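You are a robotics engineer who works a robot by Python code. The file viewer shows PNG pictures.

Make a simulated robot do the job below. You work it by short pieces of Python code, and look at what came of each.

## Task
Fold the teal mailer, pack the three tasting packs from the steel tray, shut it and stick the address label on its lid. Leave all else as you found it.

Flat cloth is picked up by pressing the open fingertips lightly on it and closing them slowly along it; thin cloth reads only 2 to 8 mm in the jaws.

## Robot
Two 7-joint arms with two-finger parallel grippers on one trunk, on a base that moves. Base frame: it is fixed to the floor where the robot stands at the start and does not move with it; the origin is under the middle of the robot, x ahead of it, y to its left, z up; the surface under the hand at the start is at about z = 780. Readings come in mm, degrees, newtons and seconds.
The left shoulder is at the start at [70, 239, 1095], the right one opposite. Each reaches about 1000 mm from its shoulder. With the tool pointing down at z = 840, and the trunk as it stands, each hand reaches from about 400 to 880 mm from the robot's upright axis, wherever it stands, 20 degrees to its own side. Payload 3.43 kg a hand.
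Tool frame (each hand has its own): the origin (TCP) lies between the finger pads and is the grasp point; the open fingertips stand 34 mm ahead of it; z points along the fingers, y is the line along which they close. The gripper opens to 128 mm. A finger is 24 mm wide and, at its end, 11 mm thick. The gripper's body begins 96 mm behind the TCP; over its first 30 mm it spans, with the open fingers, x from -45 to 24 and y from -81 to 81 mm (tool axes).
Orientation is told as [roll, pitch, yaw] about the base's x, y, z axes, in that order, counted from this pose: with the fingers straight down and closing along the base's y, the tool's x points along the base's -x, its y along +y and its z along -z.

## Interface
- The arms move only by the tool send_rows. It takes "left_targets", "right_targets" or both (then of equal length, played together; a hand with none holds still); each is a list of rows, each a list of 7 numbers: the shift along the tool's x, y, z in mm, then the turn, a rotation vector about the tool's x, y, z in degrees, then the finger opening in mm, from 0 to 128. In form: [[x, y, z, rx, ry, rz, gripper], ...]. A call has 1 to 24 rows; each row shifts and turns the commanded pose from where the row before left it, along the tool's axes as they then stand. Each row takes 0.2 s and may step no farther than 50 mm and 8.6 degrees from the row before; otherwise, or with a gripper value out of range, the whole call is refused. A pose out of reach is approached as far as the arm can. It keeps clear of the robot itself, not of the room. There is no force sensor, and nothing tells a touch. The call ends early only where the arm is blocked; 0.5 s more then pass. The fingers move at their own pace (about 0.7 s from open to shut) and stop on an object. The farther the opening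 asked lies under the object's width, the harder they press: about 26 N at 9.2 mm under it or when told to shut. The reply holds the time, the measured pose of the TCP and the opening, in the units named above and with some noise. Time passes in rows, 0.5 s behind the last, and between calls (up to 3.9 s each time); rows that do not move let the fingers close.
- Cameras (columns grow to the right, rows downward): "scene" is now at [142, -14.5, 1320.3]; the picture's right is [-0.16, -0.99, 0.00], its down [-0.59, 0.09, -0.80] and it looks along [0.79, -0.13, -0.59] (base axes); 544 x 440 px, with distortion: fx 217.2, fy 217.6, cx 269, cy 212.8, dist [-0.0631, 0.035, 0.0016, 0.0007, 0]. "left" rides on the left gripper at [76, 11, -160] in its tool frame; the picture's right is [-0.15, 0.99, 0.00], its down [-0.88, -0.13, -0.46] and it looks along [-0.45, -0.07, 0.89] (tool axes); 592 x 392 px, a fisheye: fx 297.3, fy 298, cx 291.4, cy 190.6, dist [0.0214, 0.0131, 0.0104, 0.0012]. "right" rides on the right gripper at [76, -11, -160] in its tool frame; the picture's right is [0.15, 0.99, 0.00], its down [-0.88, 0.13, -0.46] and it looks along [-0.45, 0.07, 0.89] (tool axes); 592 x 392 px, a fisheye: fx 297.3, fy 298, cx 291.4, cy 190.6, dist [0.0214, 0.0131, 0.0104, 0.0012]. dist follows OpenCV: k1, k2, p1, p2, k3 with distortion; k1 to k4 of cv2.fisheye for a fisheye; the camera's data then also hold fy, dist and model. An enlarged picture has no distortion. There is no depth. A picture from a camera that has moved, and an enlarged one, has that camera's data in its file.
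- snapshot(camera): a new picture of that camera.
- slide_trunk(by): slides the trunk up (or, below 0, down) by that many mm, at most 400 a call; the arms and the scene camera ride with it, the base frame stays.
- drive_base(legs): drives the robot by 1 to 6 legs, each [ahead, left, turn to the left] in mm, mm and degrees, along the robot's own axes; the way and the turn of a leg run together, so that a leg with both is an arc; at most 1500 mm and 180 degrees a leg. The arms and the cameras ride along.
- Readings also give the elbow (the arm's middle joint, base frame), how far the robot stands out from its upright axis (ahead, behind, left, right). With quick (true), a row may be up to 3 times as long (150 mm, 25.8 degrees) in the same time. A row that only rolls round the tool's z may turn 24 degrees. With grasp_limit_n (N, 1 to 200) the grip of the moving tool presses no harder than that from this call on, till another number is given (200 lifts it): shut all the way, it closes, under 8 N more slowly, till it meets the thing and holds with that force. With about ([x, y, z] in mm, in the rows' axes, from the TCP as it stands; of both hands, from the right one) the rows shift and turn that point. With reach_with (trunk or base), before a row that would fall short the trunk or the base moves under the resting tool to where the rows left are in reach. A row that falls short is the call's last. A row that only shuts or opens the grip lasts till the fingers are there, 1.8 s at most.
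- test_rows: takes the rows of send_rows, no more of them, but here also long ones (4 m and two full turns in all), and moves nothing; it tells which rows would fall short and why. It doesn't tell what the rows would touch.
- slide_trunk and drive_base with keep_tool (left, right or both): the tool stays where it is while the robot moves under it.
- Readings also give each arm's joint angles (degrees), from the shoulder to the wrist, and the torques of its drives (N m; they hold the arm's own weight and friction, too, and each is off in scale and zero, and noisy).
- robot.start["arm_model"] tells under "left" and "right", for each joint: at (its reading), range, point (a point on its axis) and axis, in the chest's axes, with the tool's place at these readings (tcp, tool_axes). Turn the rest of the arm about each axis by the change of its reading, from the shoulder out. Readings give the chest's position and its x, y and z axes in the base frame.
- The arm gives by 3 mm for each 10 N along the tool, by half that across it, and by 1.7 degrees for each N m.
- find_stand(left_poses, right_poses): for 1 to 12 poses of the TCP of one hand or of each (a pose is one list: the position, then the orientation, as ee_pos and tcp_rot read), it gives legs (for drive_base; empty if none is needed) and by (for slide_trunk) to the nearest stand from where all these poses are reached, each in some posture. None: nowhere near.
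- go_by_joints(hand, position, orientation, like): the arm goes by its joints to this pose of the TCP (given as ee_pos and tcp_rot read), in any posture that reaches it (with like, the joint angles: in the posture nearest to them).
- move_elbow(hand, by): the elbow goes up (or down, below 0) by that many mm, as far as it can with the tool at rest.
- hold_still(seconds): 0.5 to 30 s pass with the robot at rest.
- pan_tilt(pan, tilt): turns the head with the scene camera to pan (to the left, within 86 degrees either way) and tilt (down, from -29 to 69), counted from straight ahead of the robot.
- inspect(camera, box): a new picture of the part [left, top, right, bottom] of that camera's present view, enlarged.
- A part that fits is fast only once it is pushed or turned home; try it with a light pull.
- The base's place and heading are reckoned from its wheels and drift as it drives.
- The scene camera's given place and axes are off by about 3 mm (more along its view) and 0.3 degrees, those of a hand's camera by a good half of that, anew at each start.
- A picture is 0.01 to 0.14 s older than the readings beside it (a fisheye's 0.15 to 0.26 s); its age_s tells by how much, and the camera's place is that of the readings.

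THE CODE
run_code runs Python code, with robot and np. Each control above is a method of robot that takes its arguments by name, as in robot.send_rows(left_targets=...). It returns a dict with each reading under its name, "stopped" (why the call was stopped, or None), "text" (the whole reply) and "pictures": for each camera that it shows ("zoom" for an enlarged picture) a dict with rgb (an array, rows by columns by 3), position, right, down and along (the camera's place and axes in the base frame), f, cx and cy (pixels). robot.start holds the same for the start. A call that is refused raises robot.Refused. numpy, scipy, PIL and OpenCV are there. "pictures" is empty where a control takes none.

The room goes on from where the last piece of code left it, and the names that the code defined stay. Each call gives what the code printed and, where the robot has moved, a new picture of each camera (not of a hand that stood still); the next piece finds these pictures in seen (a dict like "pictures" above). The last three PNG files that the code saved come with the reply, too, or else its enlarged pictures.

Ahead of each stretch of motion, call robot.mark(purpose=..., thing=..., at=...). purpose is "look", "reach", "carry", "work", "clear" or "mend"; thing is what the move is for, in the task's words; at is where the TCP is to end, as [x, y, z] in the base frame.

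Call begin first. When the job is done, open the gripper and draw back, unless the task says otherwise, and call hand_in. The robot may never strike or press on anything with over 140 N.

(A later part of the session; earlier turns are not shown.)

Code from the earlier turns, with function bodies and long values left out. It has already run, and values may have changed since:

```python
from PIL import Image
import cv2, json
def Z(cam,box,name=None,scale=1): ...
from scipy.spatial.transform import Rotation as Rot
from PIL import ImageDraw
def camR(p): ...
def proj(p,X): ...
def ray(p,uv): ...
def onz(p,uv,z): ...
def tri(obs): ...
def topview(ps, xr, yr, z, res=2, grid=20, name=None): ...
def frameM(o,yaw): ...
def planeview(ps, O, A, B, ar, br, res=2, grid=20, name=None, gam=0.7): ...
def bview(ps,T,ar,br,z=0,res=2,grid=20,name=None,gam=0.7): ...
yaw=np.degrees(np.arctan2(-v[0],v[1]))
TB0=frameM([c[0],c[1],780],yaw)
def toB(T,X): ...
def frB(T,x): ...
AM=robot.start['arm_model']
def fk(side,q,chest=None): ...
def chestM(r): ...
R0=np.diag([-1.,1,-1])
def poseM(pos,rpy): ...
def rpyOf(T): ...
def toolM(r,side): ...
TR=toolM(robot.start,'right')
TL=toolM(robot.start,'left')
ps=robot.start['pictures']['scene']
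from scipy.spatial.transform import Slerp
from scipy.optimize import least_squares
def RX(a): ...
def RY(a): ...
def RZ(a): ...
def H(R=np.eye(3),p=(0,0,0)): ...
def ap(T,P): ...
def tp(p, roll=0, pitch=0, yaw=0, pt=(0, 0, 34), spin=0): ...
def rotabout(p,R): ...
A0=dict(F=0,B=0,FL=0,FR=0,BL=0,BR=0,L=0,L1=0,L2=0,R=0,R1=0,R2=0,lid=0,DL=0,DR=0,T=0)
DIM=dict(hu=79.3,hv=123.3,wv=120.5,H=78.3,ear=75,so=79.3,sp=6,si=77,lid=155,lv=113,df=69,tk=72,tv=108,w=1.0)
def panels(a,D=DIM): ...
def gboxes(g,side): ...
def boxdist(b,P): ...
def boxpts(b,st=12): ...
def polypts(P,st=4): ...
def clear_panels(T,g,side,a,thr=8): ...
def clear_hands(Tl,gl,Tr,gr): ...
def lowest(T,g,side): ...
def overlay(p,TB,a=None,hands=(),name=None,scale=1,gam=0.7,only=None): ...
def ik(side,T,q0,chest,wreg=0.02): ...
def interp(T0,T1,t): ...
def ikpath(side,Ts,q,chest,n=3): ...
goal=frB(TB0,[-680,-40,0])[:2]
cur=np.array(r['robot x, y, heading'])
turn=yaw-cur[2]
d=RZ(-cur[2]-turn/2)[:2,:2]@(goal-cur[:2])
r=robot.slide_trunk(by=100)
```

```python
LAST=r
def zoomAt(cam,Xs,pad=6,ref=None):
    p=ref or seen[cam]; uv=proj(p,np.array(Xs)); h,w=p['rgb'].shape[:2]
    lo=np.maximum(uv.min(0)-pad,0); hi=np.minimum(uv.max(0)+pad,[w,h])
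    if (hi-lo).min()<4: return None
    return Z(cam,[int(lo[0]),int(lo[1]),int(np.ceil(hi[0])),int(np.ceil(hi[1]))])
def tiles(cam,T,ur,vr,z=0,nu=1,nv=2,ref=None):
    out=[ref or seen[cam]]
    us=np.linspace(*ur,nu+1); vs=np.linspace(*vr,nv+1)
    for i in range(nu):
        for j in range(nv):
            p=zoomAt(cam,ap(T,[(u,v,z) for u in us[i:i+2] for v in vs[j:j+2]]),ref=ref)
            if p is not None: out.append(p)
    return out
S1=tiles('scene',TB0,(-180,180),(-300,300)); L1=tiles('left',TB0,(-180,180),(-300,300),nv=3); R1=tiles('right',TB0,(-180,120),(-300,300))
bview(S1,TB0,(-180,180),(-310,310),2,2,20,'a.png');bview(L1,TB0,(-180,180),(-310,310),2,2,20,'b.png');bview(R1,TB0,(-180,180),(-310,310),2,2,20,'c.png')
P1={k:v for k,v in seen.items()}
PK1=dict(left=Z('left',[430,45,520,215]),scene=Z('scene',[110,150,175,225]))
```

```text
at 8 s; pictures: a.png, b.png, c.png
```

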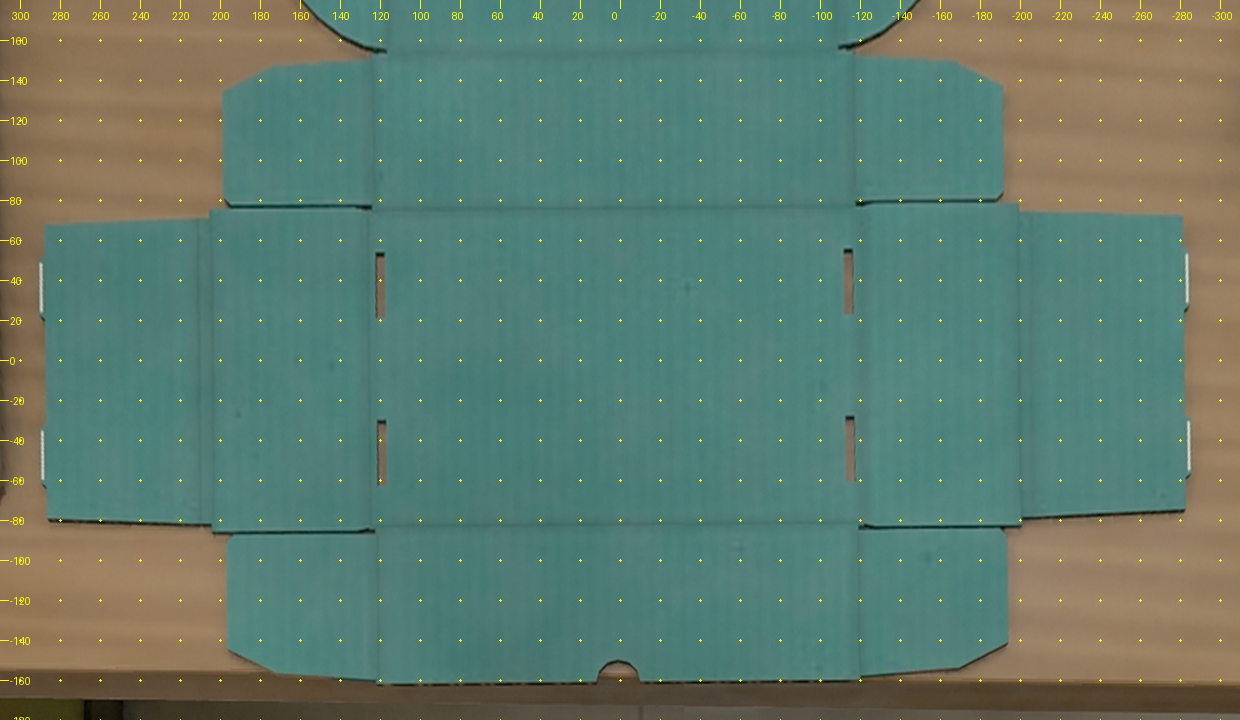

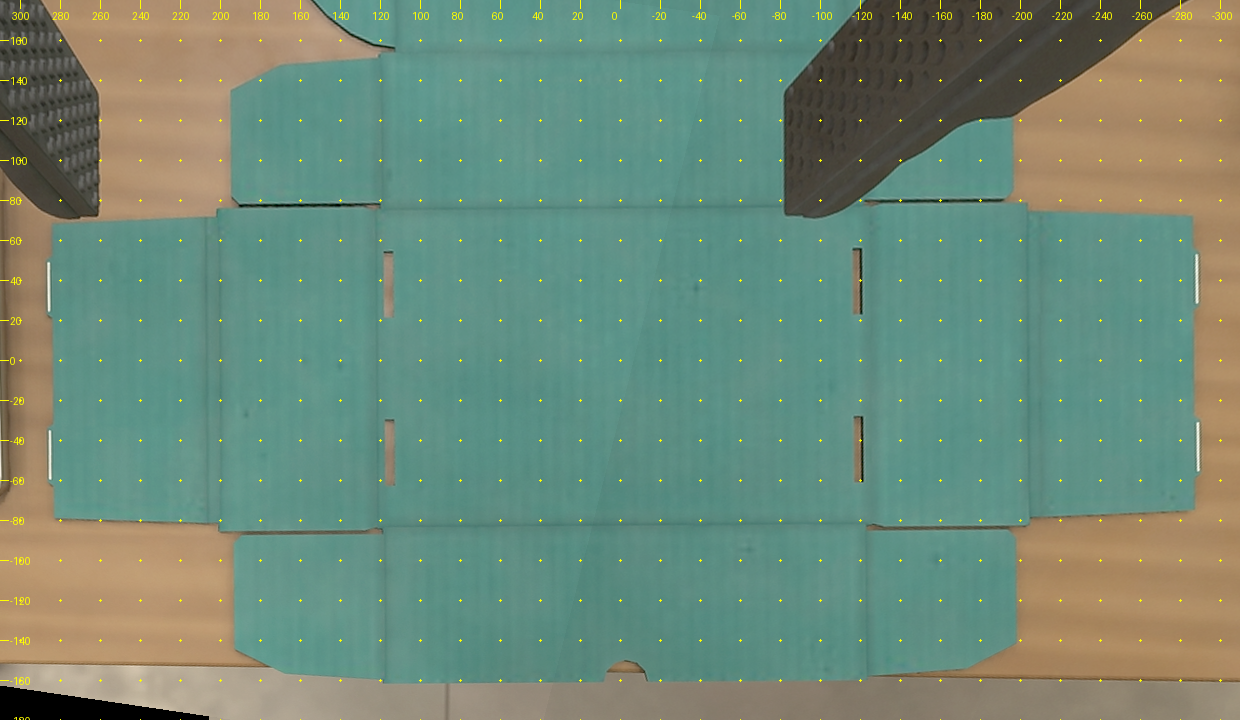

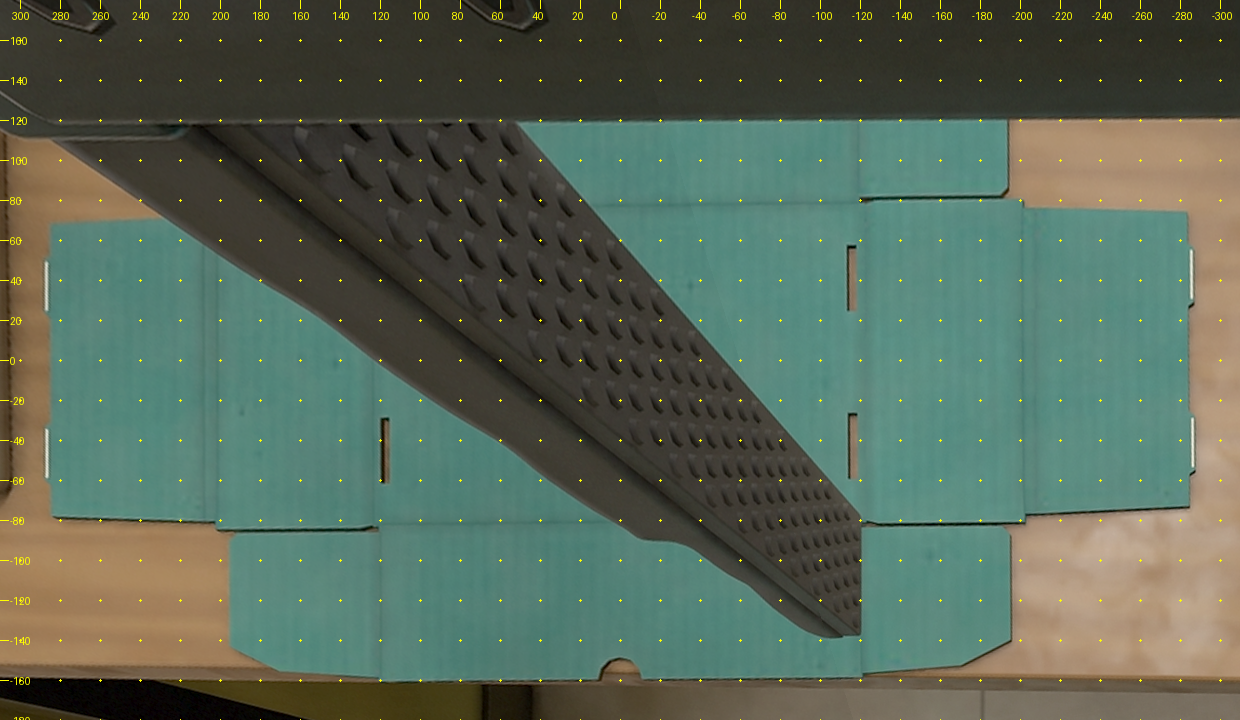

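```python
W=TB0@H(RZ(0.4),(-2.5,0.5,0)); Wi=np.linalg.inv(W)   # table frame; blank's first place
CMD={s:Wi@toolM(LAST,s) for s in('left','right')}; GR={'left':128.,'right':128.}
def rel(T0,T1):
    D=np.linalg.inv(T0)@T1; return np.r_[D[:3,3],np.degrees(Rot.from_matrix(D[:3,:3]).as_rotvec())]
def dense(side,keys,smooth=2):
    # keys: list of (T, grip or None, seconds). returns poses and grips at 0.2 s
    Ts=[CMD[side]]; gs=[GR[side]]; ts=[0]
    for T,g,dt in keys:
        Ts.append(Ts[-1] if T is None else T); gs.append(gs[-1] if g is None else g); ts.append(ts[-1]+dt)
    n=int(np.ceil(ts[-1]/0.2-1e-6)); ts=np.array(ts)*n*0.2/ts[-1]; tt=np.minimum(np.arange(1,n+1)*0.2,ts[-1])
    sl=Slerp(ts,Rot.from_matrix([T[:3,:3] for T in Ts])); P=np.array([T[:3,3] for T in Ts])
    def at(t):
        t=np.clip(t,0,ts[-1]); return sl(t),np.stack([np.interp(t,ts,P[:,i]) for i in range(3)],-1)
    out=[]
    for t in tt:
        w=min(0.05*smooth,ts[-1]-t); Rr,pp=at(np.array([t-w,t,t+w]))
        out.append((H(Rr.mean().as_matrix(),pp.mean(0)),float(np.interp(t,ts,gs))))
    return out
def plan(left=None,right=None,smooth=2):
    pl={s:dense(s,k,smooth) for s,k in(('left',left),('right',right)) if k}
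    n=max(len(v) for v in pl.values())
    for s in pl: pl[s]+= [pl[s][-1]]*(n-len(pl[s]))
    return pl
def rowsOf(pl):
    out={}
    for s,v in pl.items():
        T0=CMD[s]; rows=[]
        for T,g in v: rows.append([float(x) for x in rel(T0,T)]+[round(g,1)]); T0=T
        out[s]=rows
    return out
def check(pl,a=None,TBx=None,thr=8,every=1,test=True):
    rows=rowsOf(pl); n=len(next(iter(rows.values())))
    for s,v in rows.items():
        v=np.array(v); print(s,'rows',n,'max step',np.linalg.norm(v[:,:3],axis=1).max().round(1),'max turn',np.linalg.norm(v[:,3:6],axis=1).max().round(1))
    get=lambda s,i: pl[s][i] if s in pl else (CMD[s],GR[s])
    print('hands',min((clear_hands(*get('left',i),*get('right',i))+(i,) for i in list(range(0,n,2))+[n-1])))
    if a is not None:
        for s in pl:
            for i in range(0,n,every):
                c=clear_panels(np.linalg.inv(TBx)@pl[s][i][0],pl[s][i][1],s,a,thr)
                if c: print(' ',s,i,c)
    if test:
        k=int(np.ceil(n/24)); kw={}
        for s,v in pl.items():
            idx=list(range(k-1,n,k)); idx[-1:]=[n-1] if len(idx)==24 or idx[-1]==n-1 else [idx[-1],n-1]
            T0=CMD[s]; rr=[]
            for i in idx: rr.append([float(x) for x in rel(T0,v[i][0])]+[v[i][1]]); T0=v[i][0]
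            kw[s+'_targets']=rr
        print(robot.test_rows(**kw)['text'])
def status(r,sides=('left','right')):
    for s in sides:
        M=Wi@toolM(r,s); e=M[:3,3]-CMD[s][:3,3]; er=np.degrees(Rot.from_matrix(M[:3,:3]@CMD[s][:3,:3].T).as_rotvec())
        print(s,'tip',ap(M,(0,0,34)).round(1),'err',e.round(1),er.round(1),'g',r[s+'_grip_width'],'q',np.round(r[s+'_joint angles']),'tq',r[s+'_joint torques'],'elb',ap(Wi,r[s+'_elbow']).round())
    print('t',r['time_s'],'stopped',r['stopped'],'chest z',r['chest position'][2])
def run(pl,quiet=False,**kw):
    global LAST
    rows=rowsOf(pl); n=len(next(iter(rows.values())))
    for s,v in rows.items():
        v=np.array(v); assert np.linalg.norm(v[:,:3],axis=1).max()<=50 and np.linalg.norm(v[:,3:6],axis=1).max()<=8.6,'step too long'
    k=int(np.ceil(n/24)); m=int(np.ceil(n/k))
    for i in range(0,n,m):
        r=robot.send_rows(**{s+'_targets':v[i:i+m] for s,v in rows.items()},**kw); LAST=r
        for s in pl: CMD[s],GR[s]=pl[s][min(i+m,n)-1]
        if r['stopped']:
            print('STOPPED',r['text']); status(r); raise RuntimeError('stopped')
    if not quiet: status(r)
    return r
def mark(purpose,thing,T): robot.mark(purpose=purpose,thing=thing,at=[round(float(x),1) for x in (W@T)[:3,3]])
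UP=(-12,0,34)
Lwait=tp((-222,80,-6),0,-45,-28,UP)
pl=plan(left=[(tp((-150,110,150),0,-22,-14),50,1.2),(Lwait,0,1.4)],
        right=[(tp((-30,-70,130)),100,1.6),(tp((22,-20,18)),90,1.0)])
check(pl,{},np.eye(4))
```

```text
left rows 13 max step 37.7 max turn 4.3
right rows 13 max step 43.3 max turn 0.1
hands (132.4, 'body', 'fin+', 4)
left hand would fall short: row 9, 10, 11, 12, 13 (row 9: joint 4 at its end (1 is at the shoulder); short by 8.0 mm and 1.0 degrees; another posture of the arm reaches the last pose; with reach_with the robot looks for a place from which the rows are in reach)
at 8 s; pictures: scene
```

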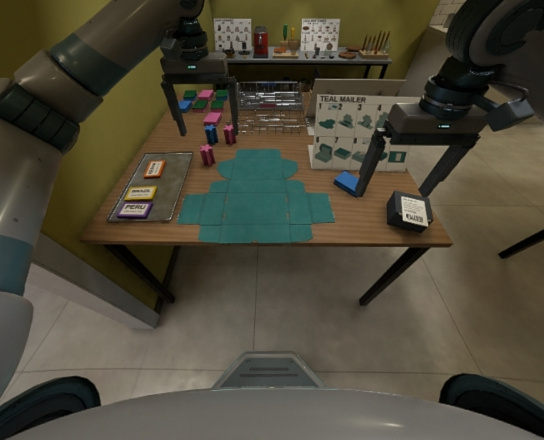

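```python
def reachinfo(pl):
    C=Wi@chestM(LAST)
    for s,v in pl.items():
        sh=ap(C,AM[s]['point'][1]); d=[np.linalg.norm(ap(T,(0,0,-236))-sh) for T,g in v]; print(s,'shoulder-wrist',np.round(min(d)),np.round(max(d)))
Lwait=tp((-218,80,-12),0,-42,-25,UP)
pl=plan(left=[(tp((-130,105,110),0,-16,-10),60,1.3),(tp((-205,85,30),0,-33,-20),15,0.8),(Lwait,0,0.5)],
        right=[(tp((-30,-70,130)),100,1.6),(tp((22,-20,18)),90,1.0)])
reachinfo(pl); check(pl,{},np.eye(4))
```

```text
left shoulder-wrist 310.0 586.0
right shoulder-wrist 429.0 692.0
left rows 13 max step 37.5 max turn 4.9
right rows 13 max step 43.3 max turn 0.1
hands (107.6, 'body', 'fin+', 6)
left hand would fall short: row 11 (row 11: joint 4 at its end (1 is at the shoulder); short by 9.0 mm and 2.0 degrees; another posture of the arm reaches the last pose; with reach_with the robot looks for a place from which the rows are in reach)
at 8 s; pictures: scene
```

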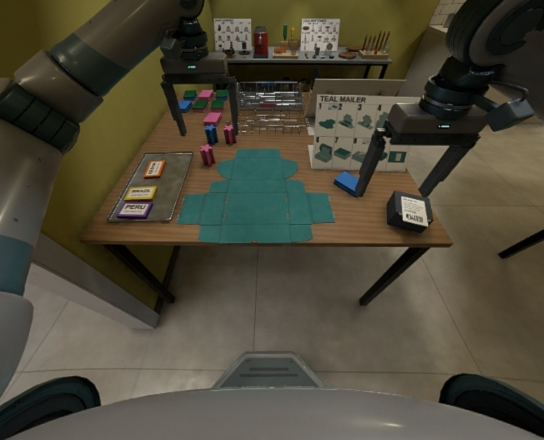

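```python
Lwait=tp((-179,68,-22),0,-45,0,UP)
pl=plan(left=[(tp((-135,90,130),0,-22,0,UP),55,1.2),(tp((-180,70,30),0,-39,0,UP),10,0.8),(Lwait,0,0.6)],
        right=[(tp((-30,-85,130)),100,1.6),(tp((22,-32,18)),90,1.0)])
reachinfo(pl); check(pl,{},np.eye(4),test=False)
rr=rowsOf(pl); t=robot.test_rows(left_targets=rr['left'],right_targets=rr['right'])['text']; print(t)
if 'short' not in t:
    mark('reach','teal mailer',pl['right'][-1][0]); run(pl)
```

```text
left shoulder-wrist 331.0 577.0
right shoulder-wrist 429.0 687.0
left rows 13 max step 40.6 max turn 4.3
right rows 13 max step 42.0 max turn 0.1
hands (120.9, 'body', 'fin+', 4)
every row is in reach
left tip [-187.4   69.1  -28.3] err [-0.   1.2  2.1] [-0.1 -0.2 -0.1] g 0.0 q [  61.   30. -113.  136.    3. -103.  111.] tq [18.52, 2.41, 8.19, 3.8, -0.81, -0.39, -0.18] elb [-271.  385.  214.]
right tip [ 21.7 -32.   20.6] err [-0.1  0.1  2.6] [-0.1  0.2 -0.2] g 89.8 q [  78.    6.  -89.   65. -100.   85. -122.] tq [42.13, -3.02, 12.42, 1.56, 0.03, 0.06, 0.1] elb [-185. -300.  328.]
t 11.9 stopped None chest z 1196.5
at 12 s; pictures: scene, right, left
```

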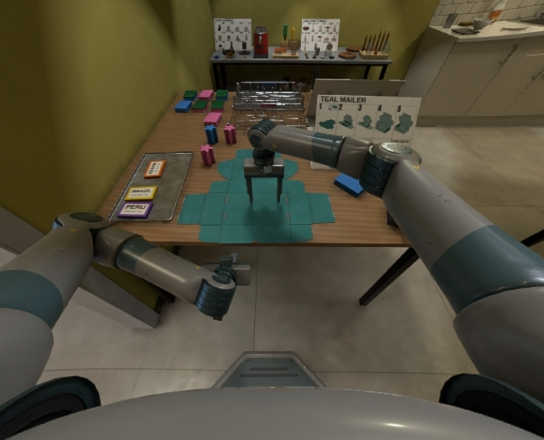

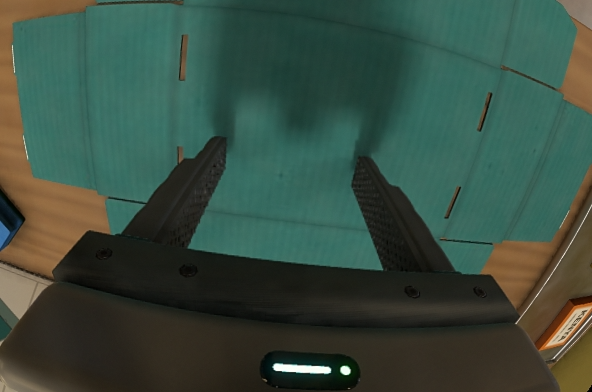

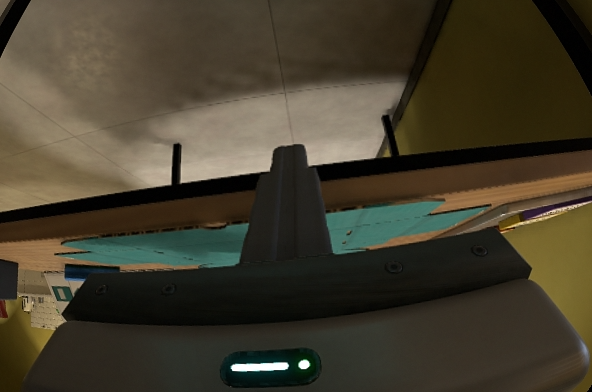

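```python
def sync(sides=('left','right'),rot=True):
    for s in sides:
        M=Wi@toolM(LAST,s)
        if rot: CMD[s]=M
        else: CMD[s]=H(CMD[s][:3,:3],M[:3,3])
sync(rot=False)
R2=tiles('right',W,(-100,100),(-300,250),nv=3)
bview(R2,W,(-110,110),(-300,300),2,2,20,'a.png')
pl_=zoomAt('left',ap(W,[(-160,-130,0),(-160,200,0),(-160,0,-30),(80,0,10)]))
overlay(pl_,W,{},[(W@CMD['left'],0,'left')],'b.png',2)
Z('scene',[305,88,420,170],'c.png',2);
```

```text
at 12 s; pictures: a.png, b.png, c.png
```

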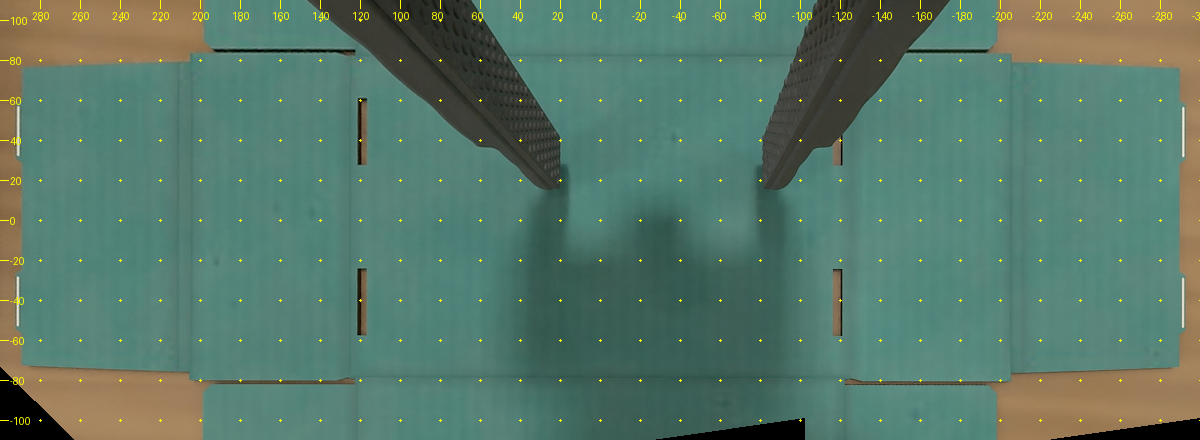

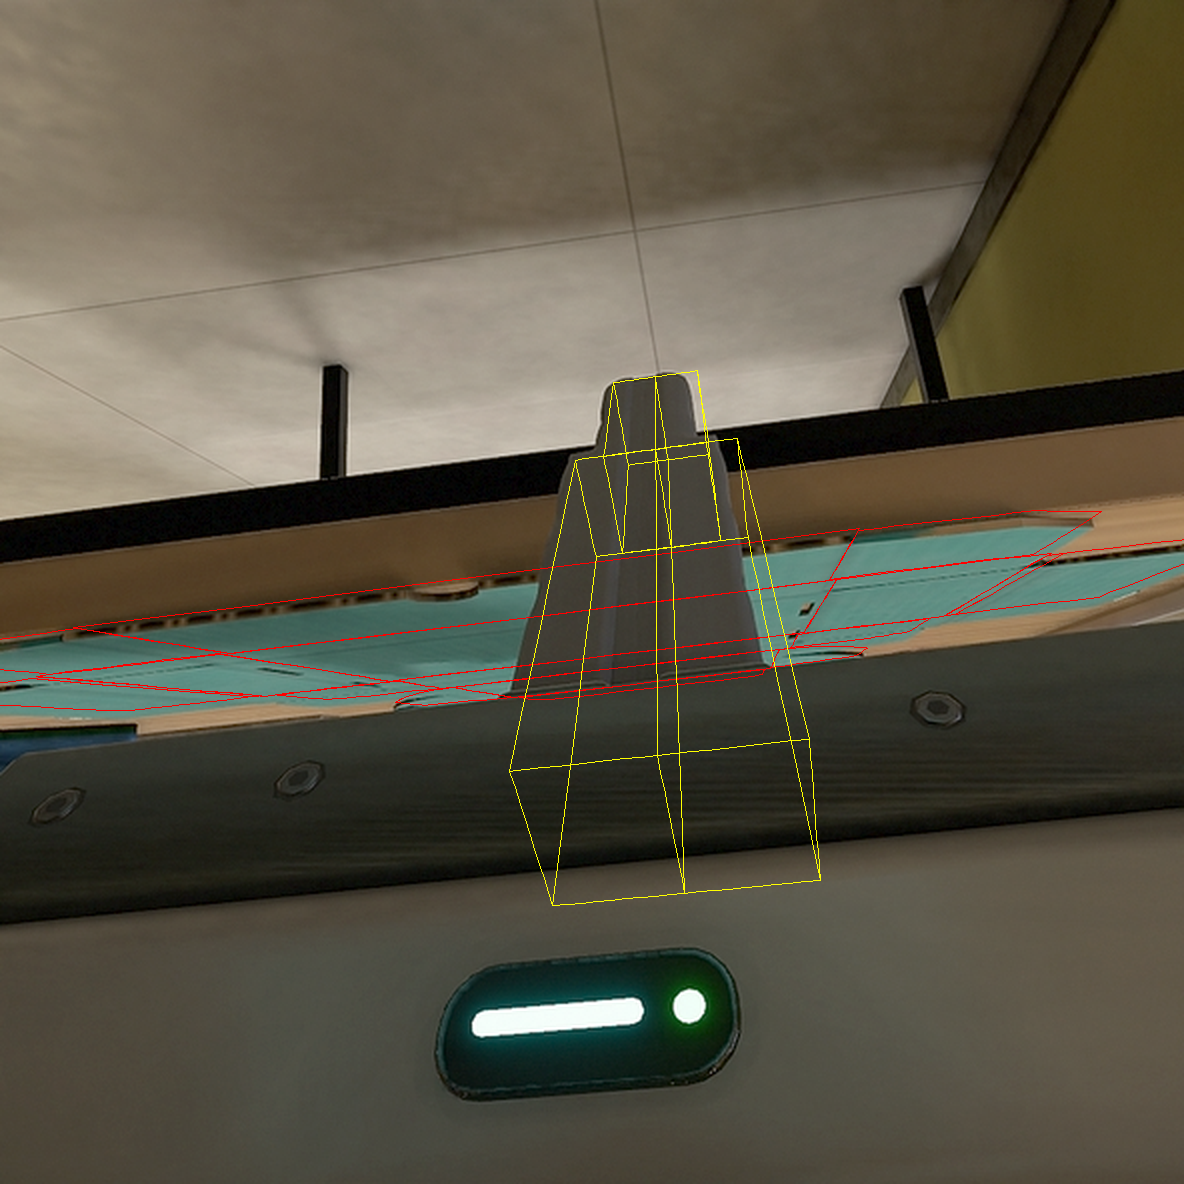

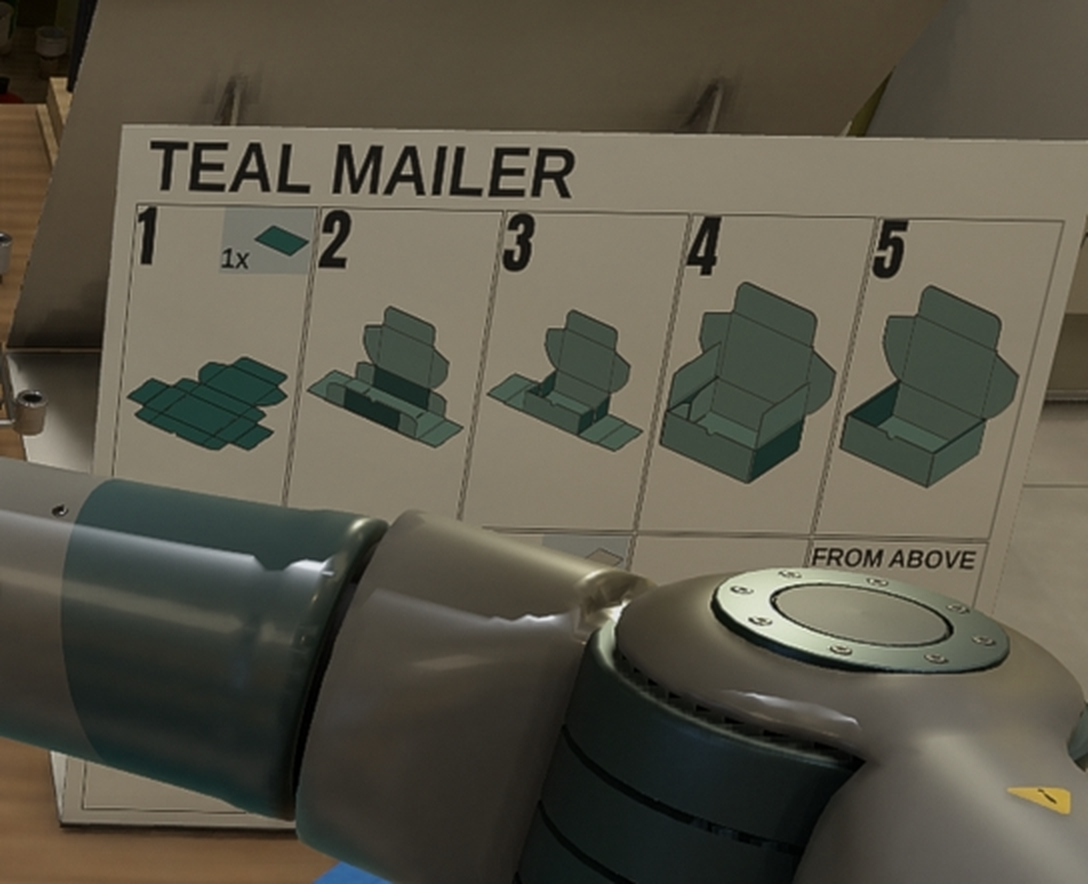

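```python
pl=plan(right=[(tp((22,-32,7)),90,0.4),(tp((22,-32,1)),90,0.6)])
mark('reach','teal mailer base',pl['right'][-1][0]); run(pl)
pr=zoomAt('right',ap(W,[(0,-100,0),(40,40,0),(40,-100,30),(0,40,30)]),ref=LAST['pictures'].get('right',seen['right']))
overlay(pr,W,None,[(toolM(LAST,'right'),90,'right')],'a.png',2);
```

```text
left tip [-187.7   69.1  -28.1] err [-0.3  0.   0.2] [-0.1 -0.2 -0.1] g 0.0 q [  61.   30. -113.  136.    3. -103.  110.] tq [17.97, 2.83, 8.5, 4.26, -1.25, -0.21, -0.18] elb [-271.  385.  214.]
right tip [ 19.6 -30.6   2.5] err [-2.3  1.4  1.5] [ 0.   0.2 -0.1] g 89.8 q [  77.    6.  -90.   63. -101.   84. -122.] tq [38.25, -2.52, 10.72, 0.5, -0.5, -0.26, 0.02] elb [-189. -296.  320.]
t 12.9 stopped None chest z 1196.6
at 13 s; pictures: scene, right, a.png
```

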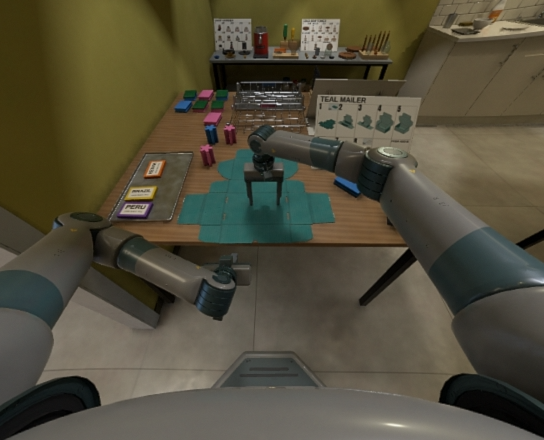

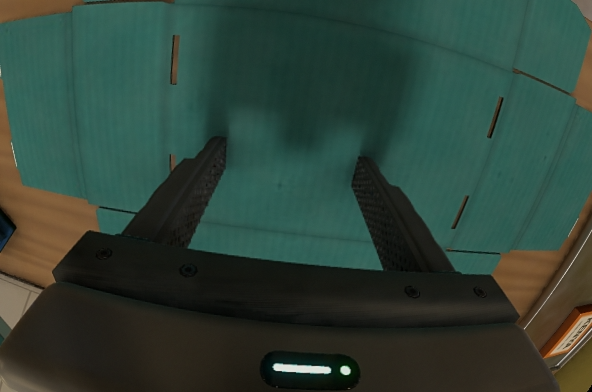

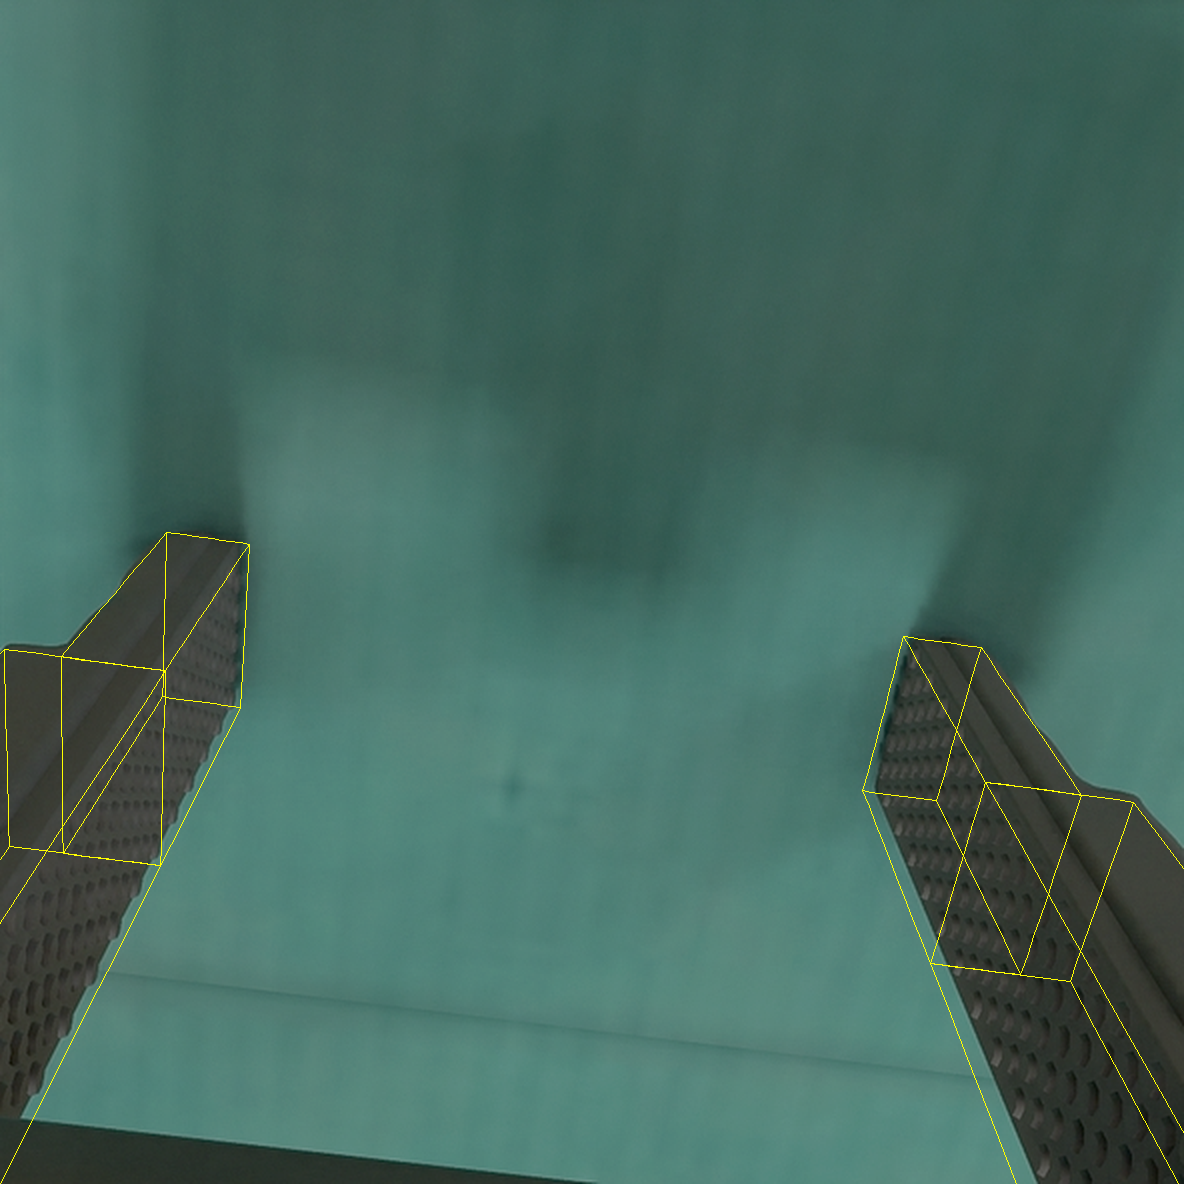

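```python
pl=plan(right=[(tp((21,-32,0)),90,0.2),(tp((-13,-32,0)),90,1.0)])
mark('work','teal mailer: draw its front wall over the table edge',pl['right'][-1][0]); run(pl)
def look(TBx,a,cams=('scene','right','left'),region=None,names=('a.png','b.png','c.png'),sc=1.7,hands=False,only=None):
    out={}
    for cam,nm in zip(cams,names):
        ref=robot.snapshot(camera=cam)['pictures'][cam]
        reg=region if region is not None else [(u,v,w) for u in(-170,170) for v in(-210,210) for w in(0,80)]
        p=zoomAt(cam,ap(W@TBx,reg),ref=ref)
        if p is None: p=ref
        hs=[(toolM(LAST,s),LAST[s+'_grip_width'],s) for s in('left','right')] if hands else ()
        overlay(p,W@TBx,a,hs,nm,sc,only=only); out[cam]=p
    return out
TB=H(p=(-35,0,0.5))
o=look(TB,{},cams=('scene','left'))
```

```text
left tip [-187.7   69.   -28.2] err [-0.3 -0.1  0.1] [-0.1 -0.2 -0.1] g 0.0 q [  61.   30. -113.  136.    3. -103.  110.] tq [20.67, 1.57, 8.49, 3.54, -0.97, -0.27, -0.19] elb [-271.  385.  214.]
right tip [-12.4 -30.6   2.5] err [0.5 1.4 2.5] [-0.  -0.2 -0.4] g 89.9 q [  77.    9.  -90.   73. -102.   84. -115.] tq [31.71, -3.82, 8.77, 1.7, 0.91, 0.25, -0.04] elb [-189. -315.  318.]
t 14.5 stopped None chest z 1194.4
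at 15 s; pictures: scene, right, a.png, b.png
```

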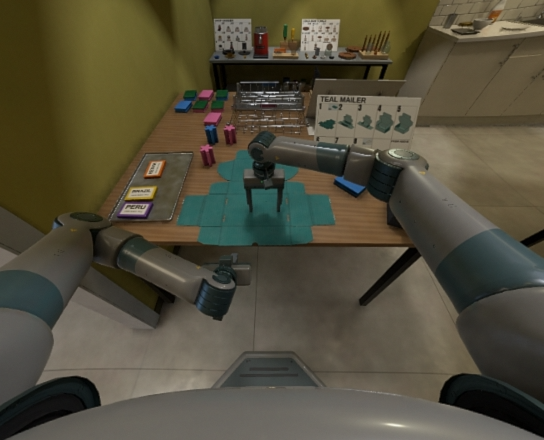

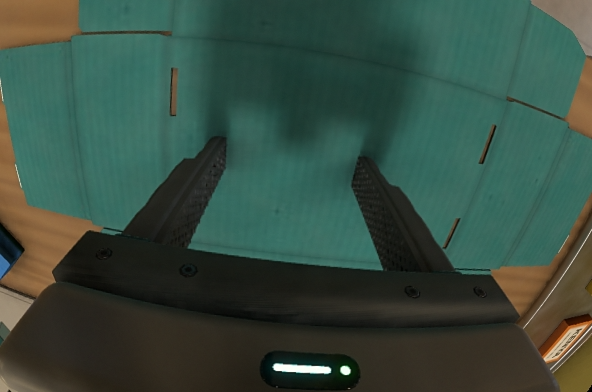

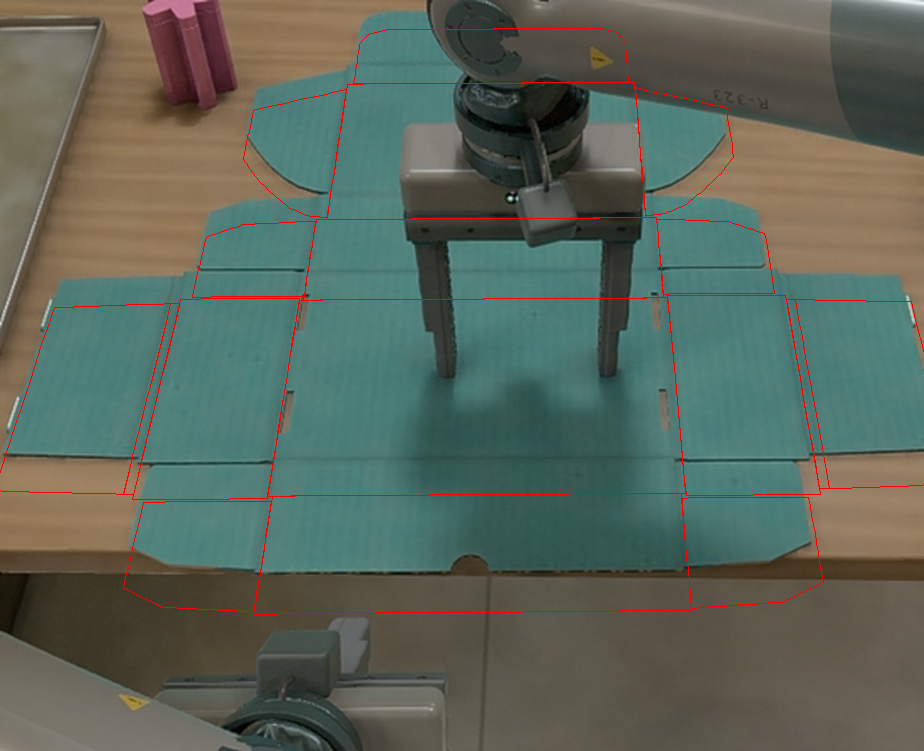

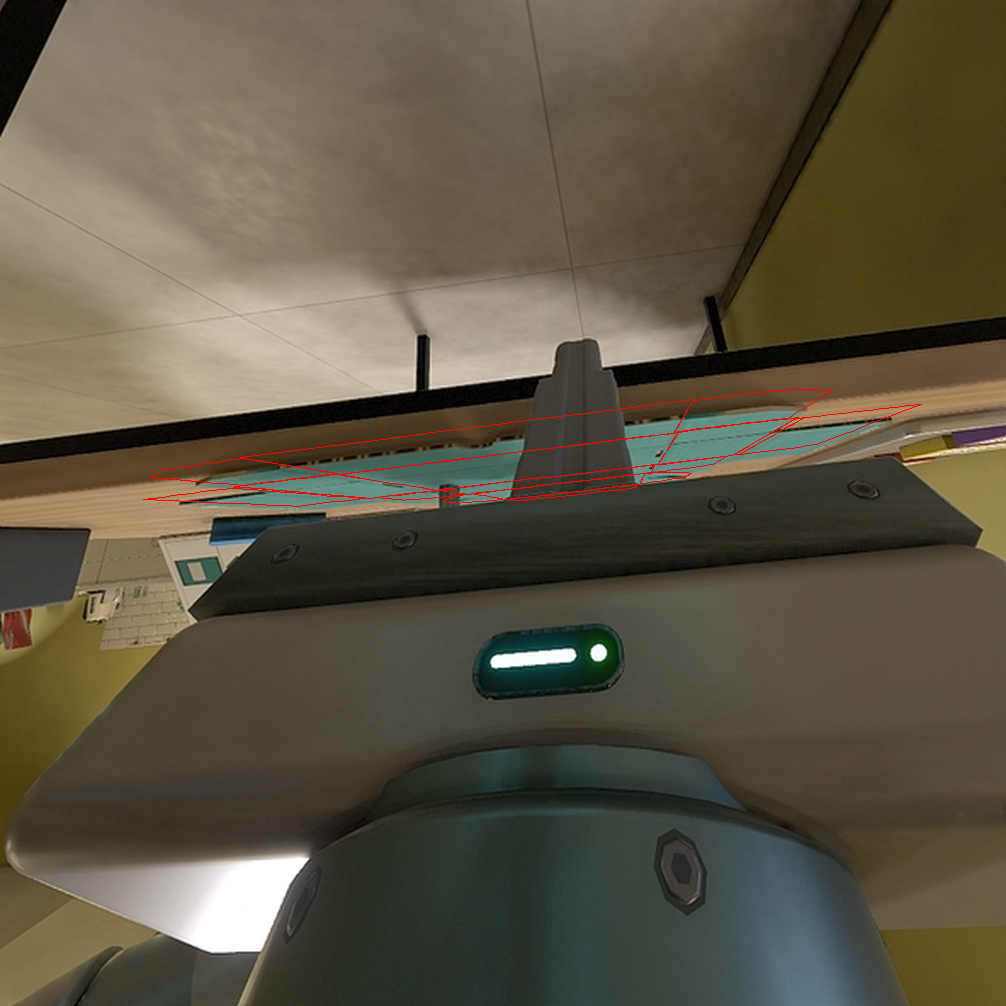

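```python
S2=tiles('scene',W,(-190,170),(-300,300)); R2=tiles('right',W,(-170,100),(-300,250),nv=3)
bview(S2,W,(-190,170),(-310,310),2.5,2,20,'a.png'); bview(R2,W,(-190,110),(-310,310),2.5,2,20,'b.png');
```

```text
at 15 s; pictures: a.png, b.png
```

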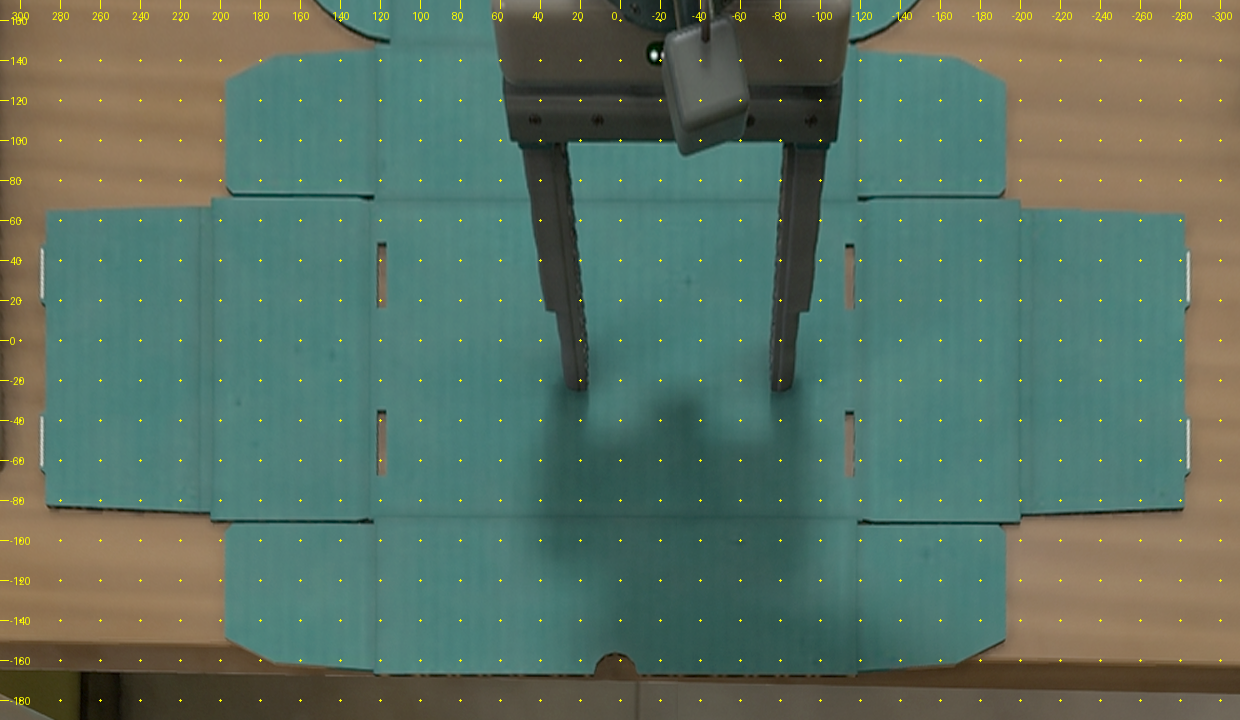

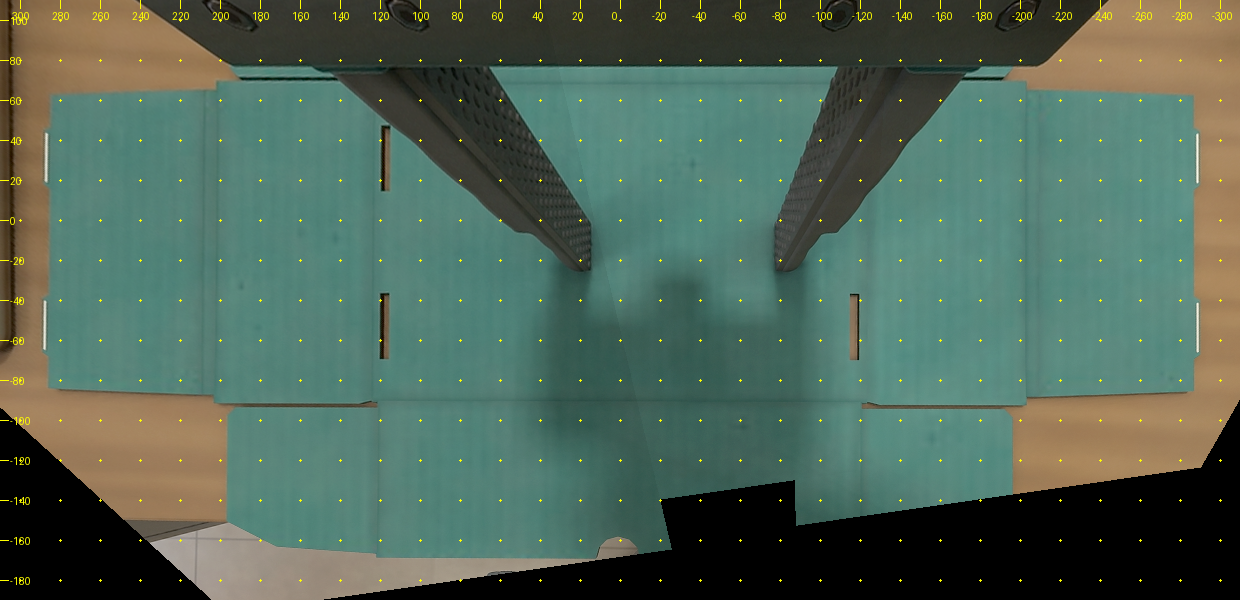

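```python
TB=H(RZ(-0.1),(-10,0.5,2))
def frontpose(th,v=66):
    t=np.radians(th); e=np.array([-np.cos(t),0,np.sin(t)]); n=np.array([-np.sin(t),0,-np.cos(t)]); h=np.array([-79.3,v,1])
    if th<45:
        s=np.interp(th,[0,15,45],[14,14,23.3]); C=h+78.3*e+s*np.array([.7071,0,-.7071])+n
    else: C=h+55*e+n
    return TB@tp(C,0,-45,0,UP)
keys=[(tp((-159,67,-13),0,-45,0,UP),0,0.5)]+[(frontpose(t),0,0.2) for t in (0,10,22,34,46,58,70,82,94,106,116,122)]+[(None,0,0.3)]+[(frontpose(t),0,0.2) for t in(108,90,70,52)]
pl=plan(left=keys,smooth=1); check(pl)
mark('work','teal mailer front wall',frontpose(122)); run(pl)
o=look(TB,dict(F=90),cams=('scene','right'))
```

```text
left rows 20 max step 18.6 max turn 0.1
hands (31.9, 'body', 'cam', 14)
every row is in reach
left tip [-133.3   64.6   37.8] err [-1.1 -1.9  0.4] [-0.2 -0.4 -0.1] g 0.0 q [  69.   31. -105.  136.   15. -100.  106.] tq [21.21, 0.33, 10.26, 2.67, -0.86, -0.47, -0.15] elb [-246.  388.  272.]
right tip [-13.5 -32.    2.7] err [-0.5  0.   2.7] [ 0.  -0.1  0.1] g 89.9 q [  77.    9.  -90.   74. -102.   84. -116.] tq [32.77, -3.34, 9.22, 1.87, 0.68, 0.01, 0.02] elb [-186. -320.  317.]
t 19.1 stopped None chest z 1194.9
at 19 s; pictures: scene, left, a.png, b.png
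```

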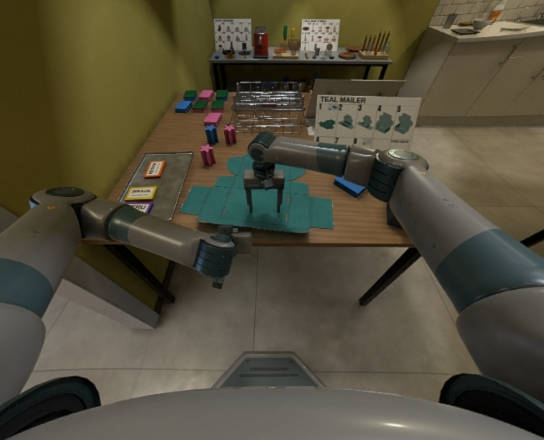

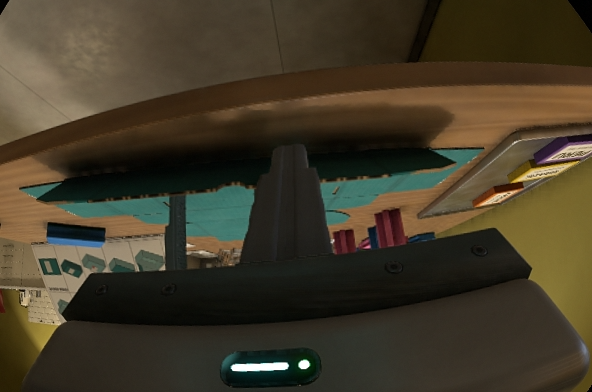

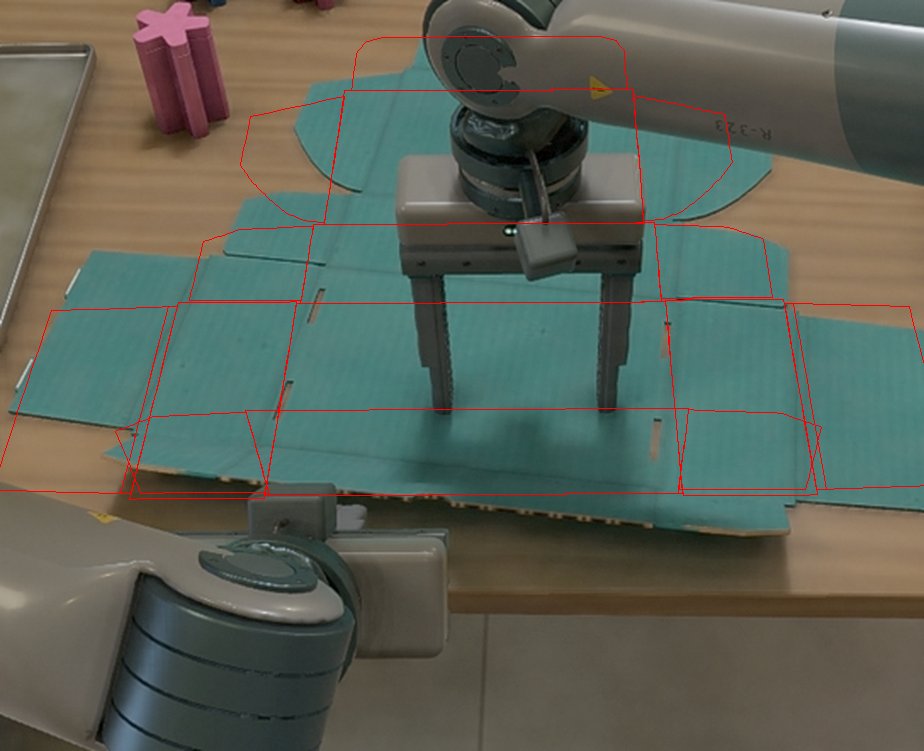

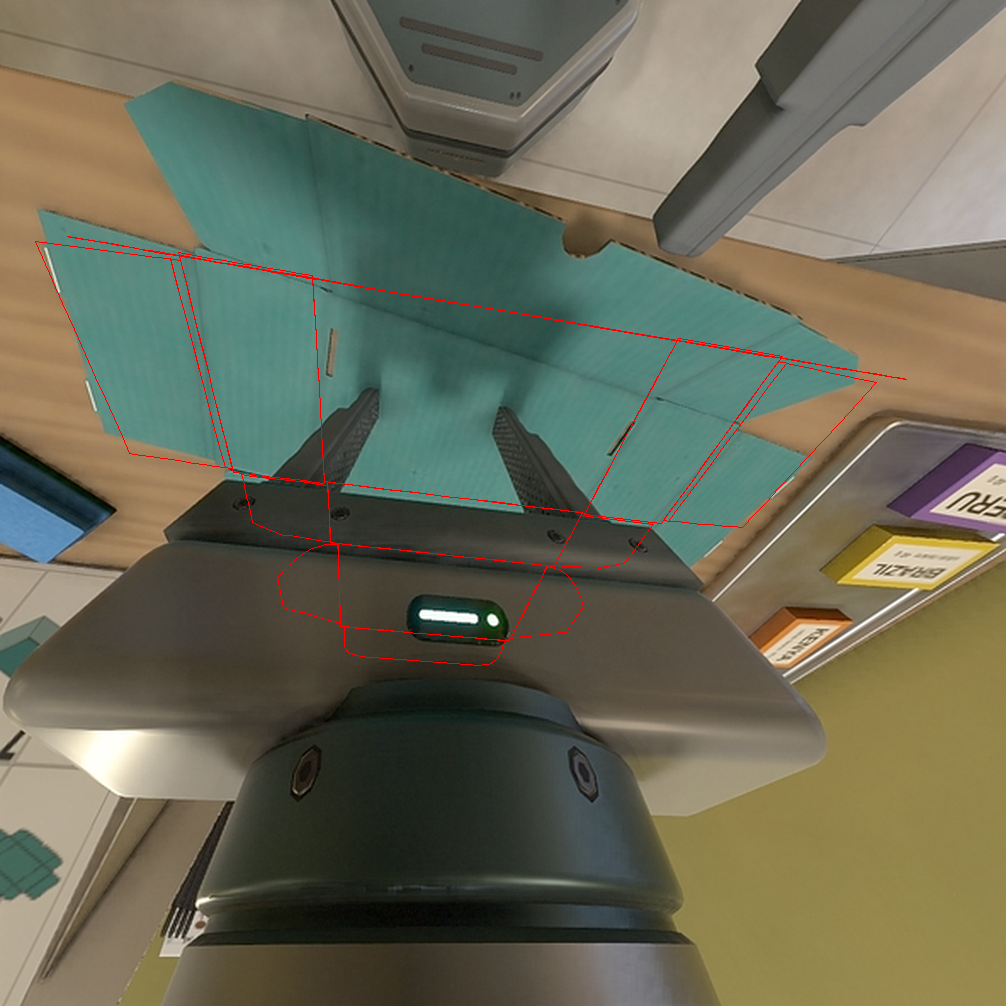

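```python
S2=tiles('scene',W,(-190,170),(-300,300),ref=robot.snapshot(camera='scene')['pictures']['scene'])
bview(S2,W,(-190,190),(-310,310),4,2,20,'a.png')
def mp(a,n,i): return panels(a)[n][i]
def fit(obs,TB0_,a0,free,pose=(1,1,1),sc=1,prior=None):
    # obs: (picture, (panel,index) or function, pixel)
    def unpack(x):
        dx=np.zeros(3); k=0
        for i in range(3):
            if pose[i]: dx[i]=x[k]; k+=1
        return TB0_@H(RZ(dx[2]),(dx[0],dx[1],0)),{**a0,**dict(zip(free,x[k:]))}
    def f(x):
        T,a=unpack(x); P=panels(a); res=[]
        for p,key,uv in obs:
            X=ap(W@T,P[key[0]][key[1]]); d=ray(p,np.array(uv)/sc); v=X-p['position']; res+=list(v-d*(v@d))
        return np.array(res)
    s=least_squares(f,[0]*sum(pose)+[a0.get(k,0) for k in free]); T,a=unpack(s.x)
    print('pose',T[:3,3].round(1),'yaw',np.degrees(np.arctan2(T[1,0],T[0,0])).round(1),{k:round(float(a[k]),1) for k in free},'res',np.linalg.norm(s.fun.reshape(-1,3),axis=1).round(1))
    return T,a
for k,v in panels({}).items(): print(k,v[:,:2].round().astype(int).tolist())
obs=[(o['scene'],('L2',3),(10,411)),(o['scene'],('L2',2),(94,252)),(o['scene'],('R',2),(797,308)),(o['scene'],('BL',1),(223,253)),
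     (o['right'],('R2',3),(40,210)),(o['right'],('F',1),(307,116)),(o['right'],('FR',2),(126,103)),(o['right'],('FR',3),(170,82)),(o['right'],('FL',2),(857,357)),(o['right'],('base',3),(655,398))]
TB,a=fit(obs,TB,dict(F=40),['F'],sc=1.7)
overlay(o['scene'],W@TB,a,(),'b.png',1.7);overlay(o['right'],W@TB,a,(),'c.png',1.7);
```

```text
base [[-79, -123], [79, -123], [79, 123], [-79, 123]]
F [[-79, -120], [-158, -120], [-158, 120], [-79, 120]]
FL [[-83, 120], [-83, 196], [-140, 196], [-153, 172], [-156, 120]]
FR [[-83, -120], [-83, -196], [-140, -196], [-153, -172], [-156, -120]]
B [[79, -120], [158, -120], [158, 120], [79, 120]]
BL [[83, 120], [83, 196], [140, 196], [153, 172], [156, 120]]
BR [[83, -120], [83, -196], [140, -196], [153, -172], [156, -120]]
lid [[158, -113], [313, -113], [313, 113], [158, 113]]
DL [[160, 113], [162, 127], [170, 141], [186, 156], [204, 170], [224, 182], [281, 182], [306, 113]]
DR [[160, -113], [162, -127], [170, -141], [186, -156], [204, -170], [224, -182], [281, -182], [306, -113]]
T [[313, -108], [365, -108], [379, -102], [385, -88], [385, 88], [379, 102], [365, 108], [313, 108]]
L [[-81, 123], [81, 123], [81, 203], [-81, 203]]
L1 [[-77, 203], [77, 203], [77, 209], [-77, 209]]
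L2 [[-77, 209], [77, 209], [74, 286], [-74, 286]]
R [[-81, -123], [81, -123], [81, -203], [-81, -203]]
R1 [[-77, -203], [77, -203], [77, -209], [-77, -209]]
R2 [[-77, -209], [77, -209], [74, -286], [-74, -286]]
pose [12.  -2.8  2. ] yaw -7.4 {'F': 33.0} res [1.7 1.4 4.3 0.4 3.3 1.9 1.3 2.5 4.1 2.7]
at 19 s; pictures: a.png, b.png, c.png
```

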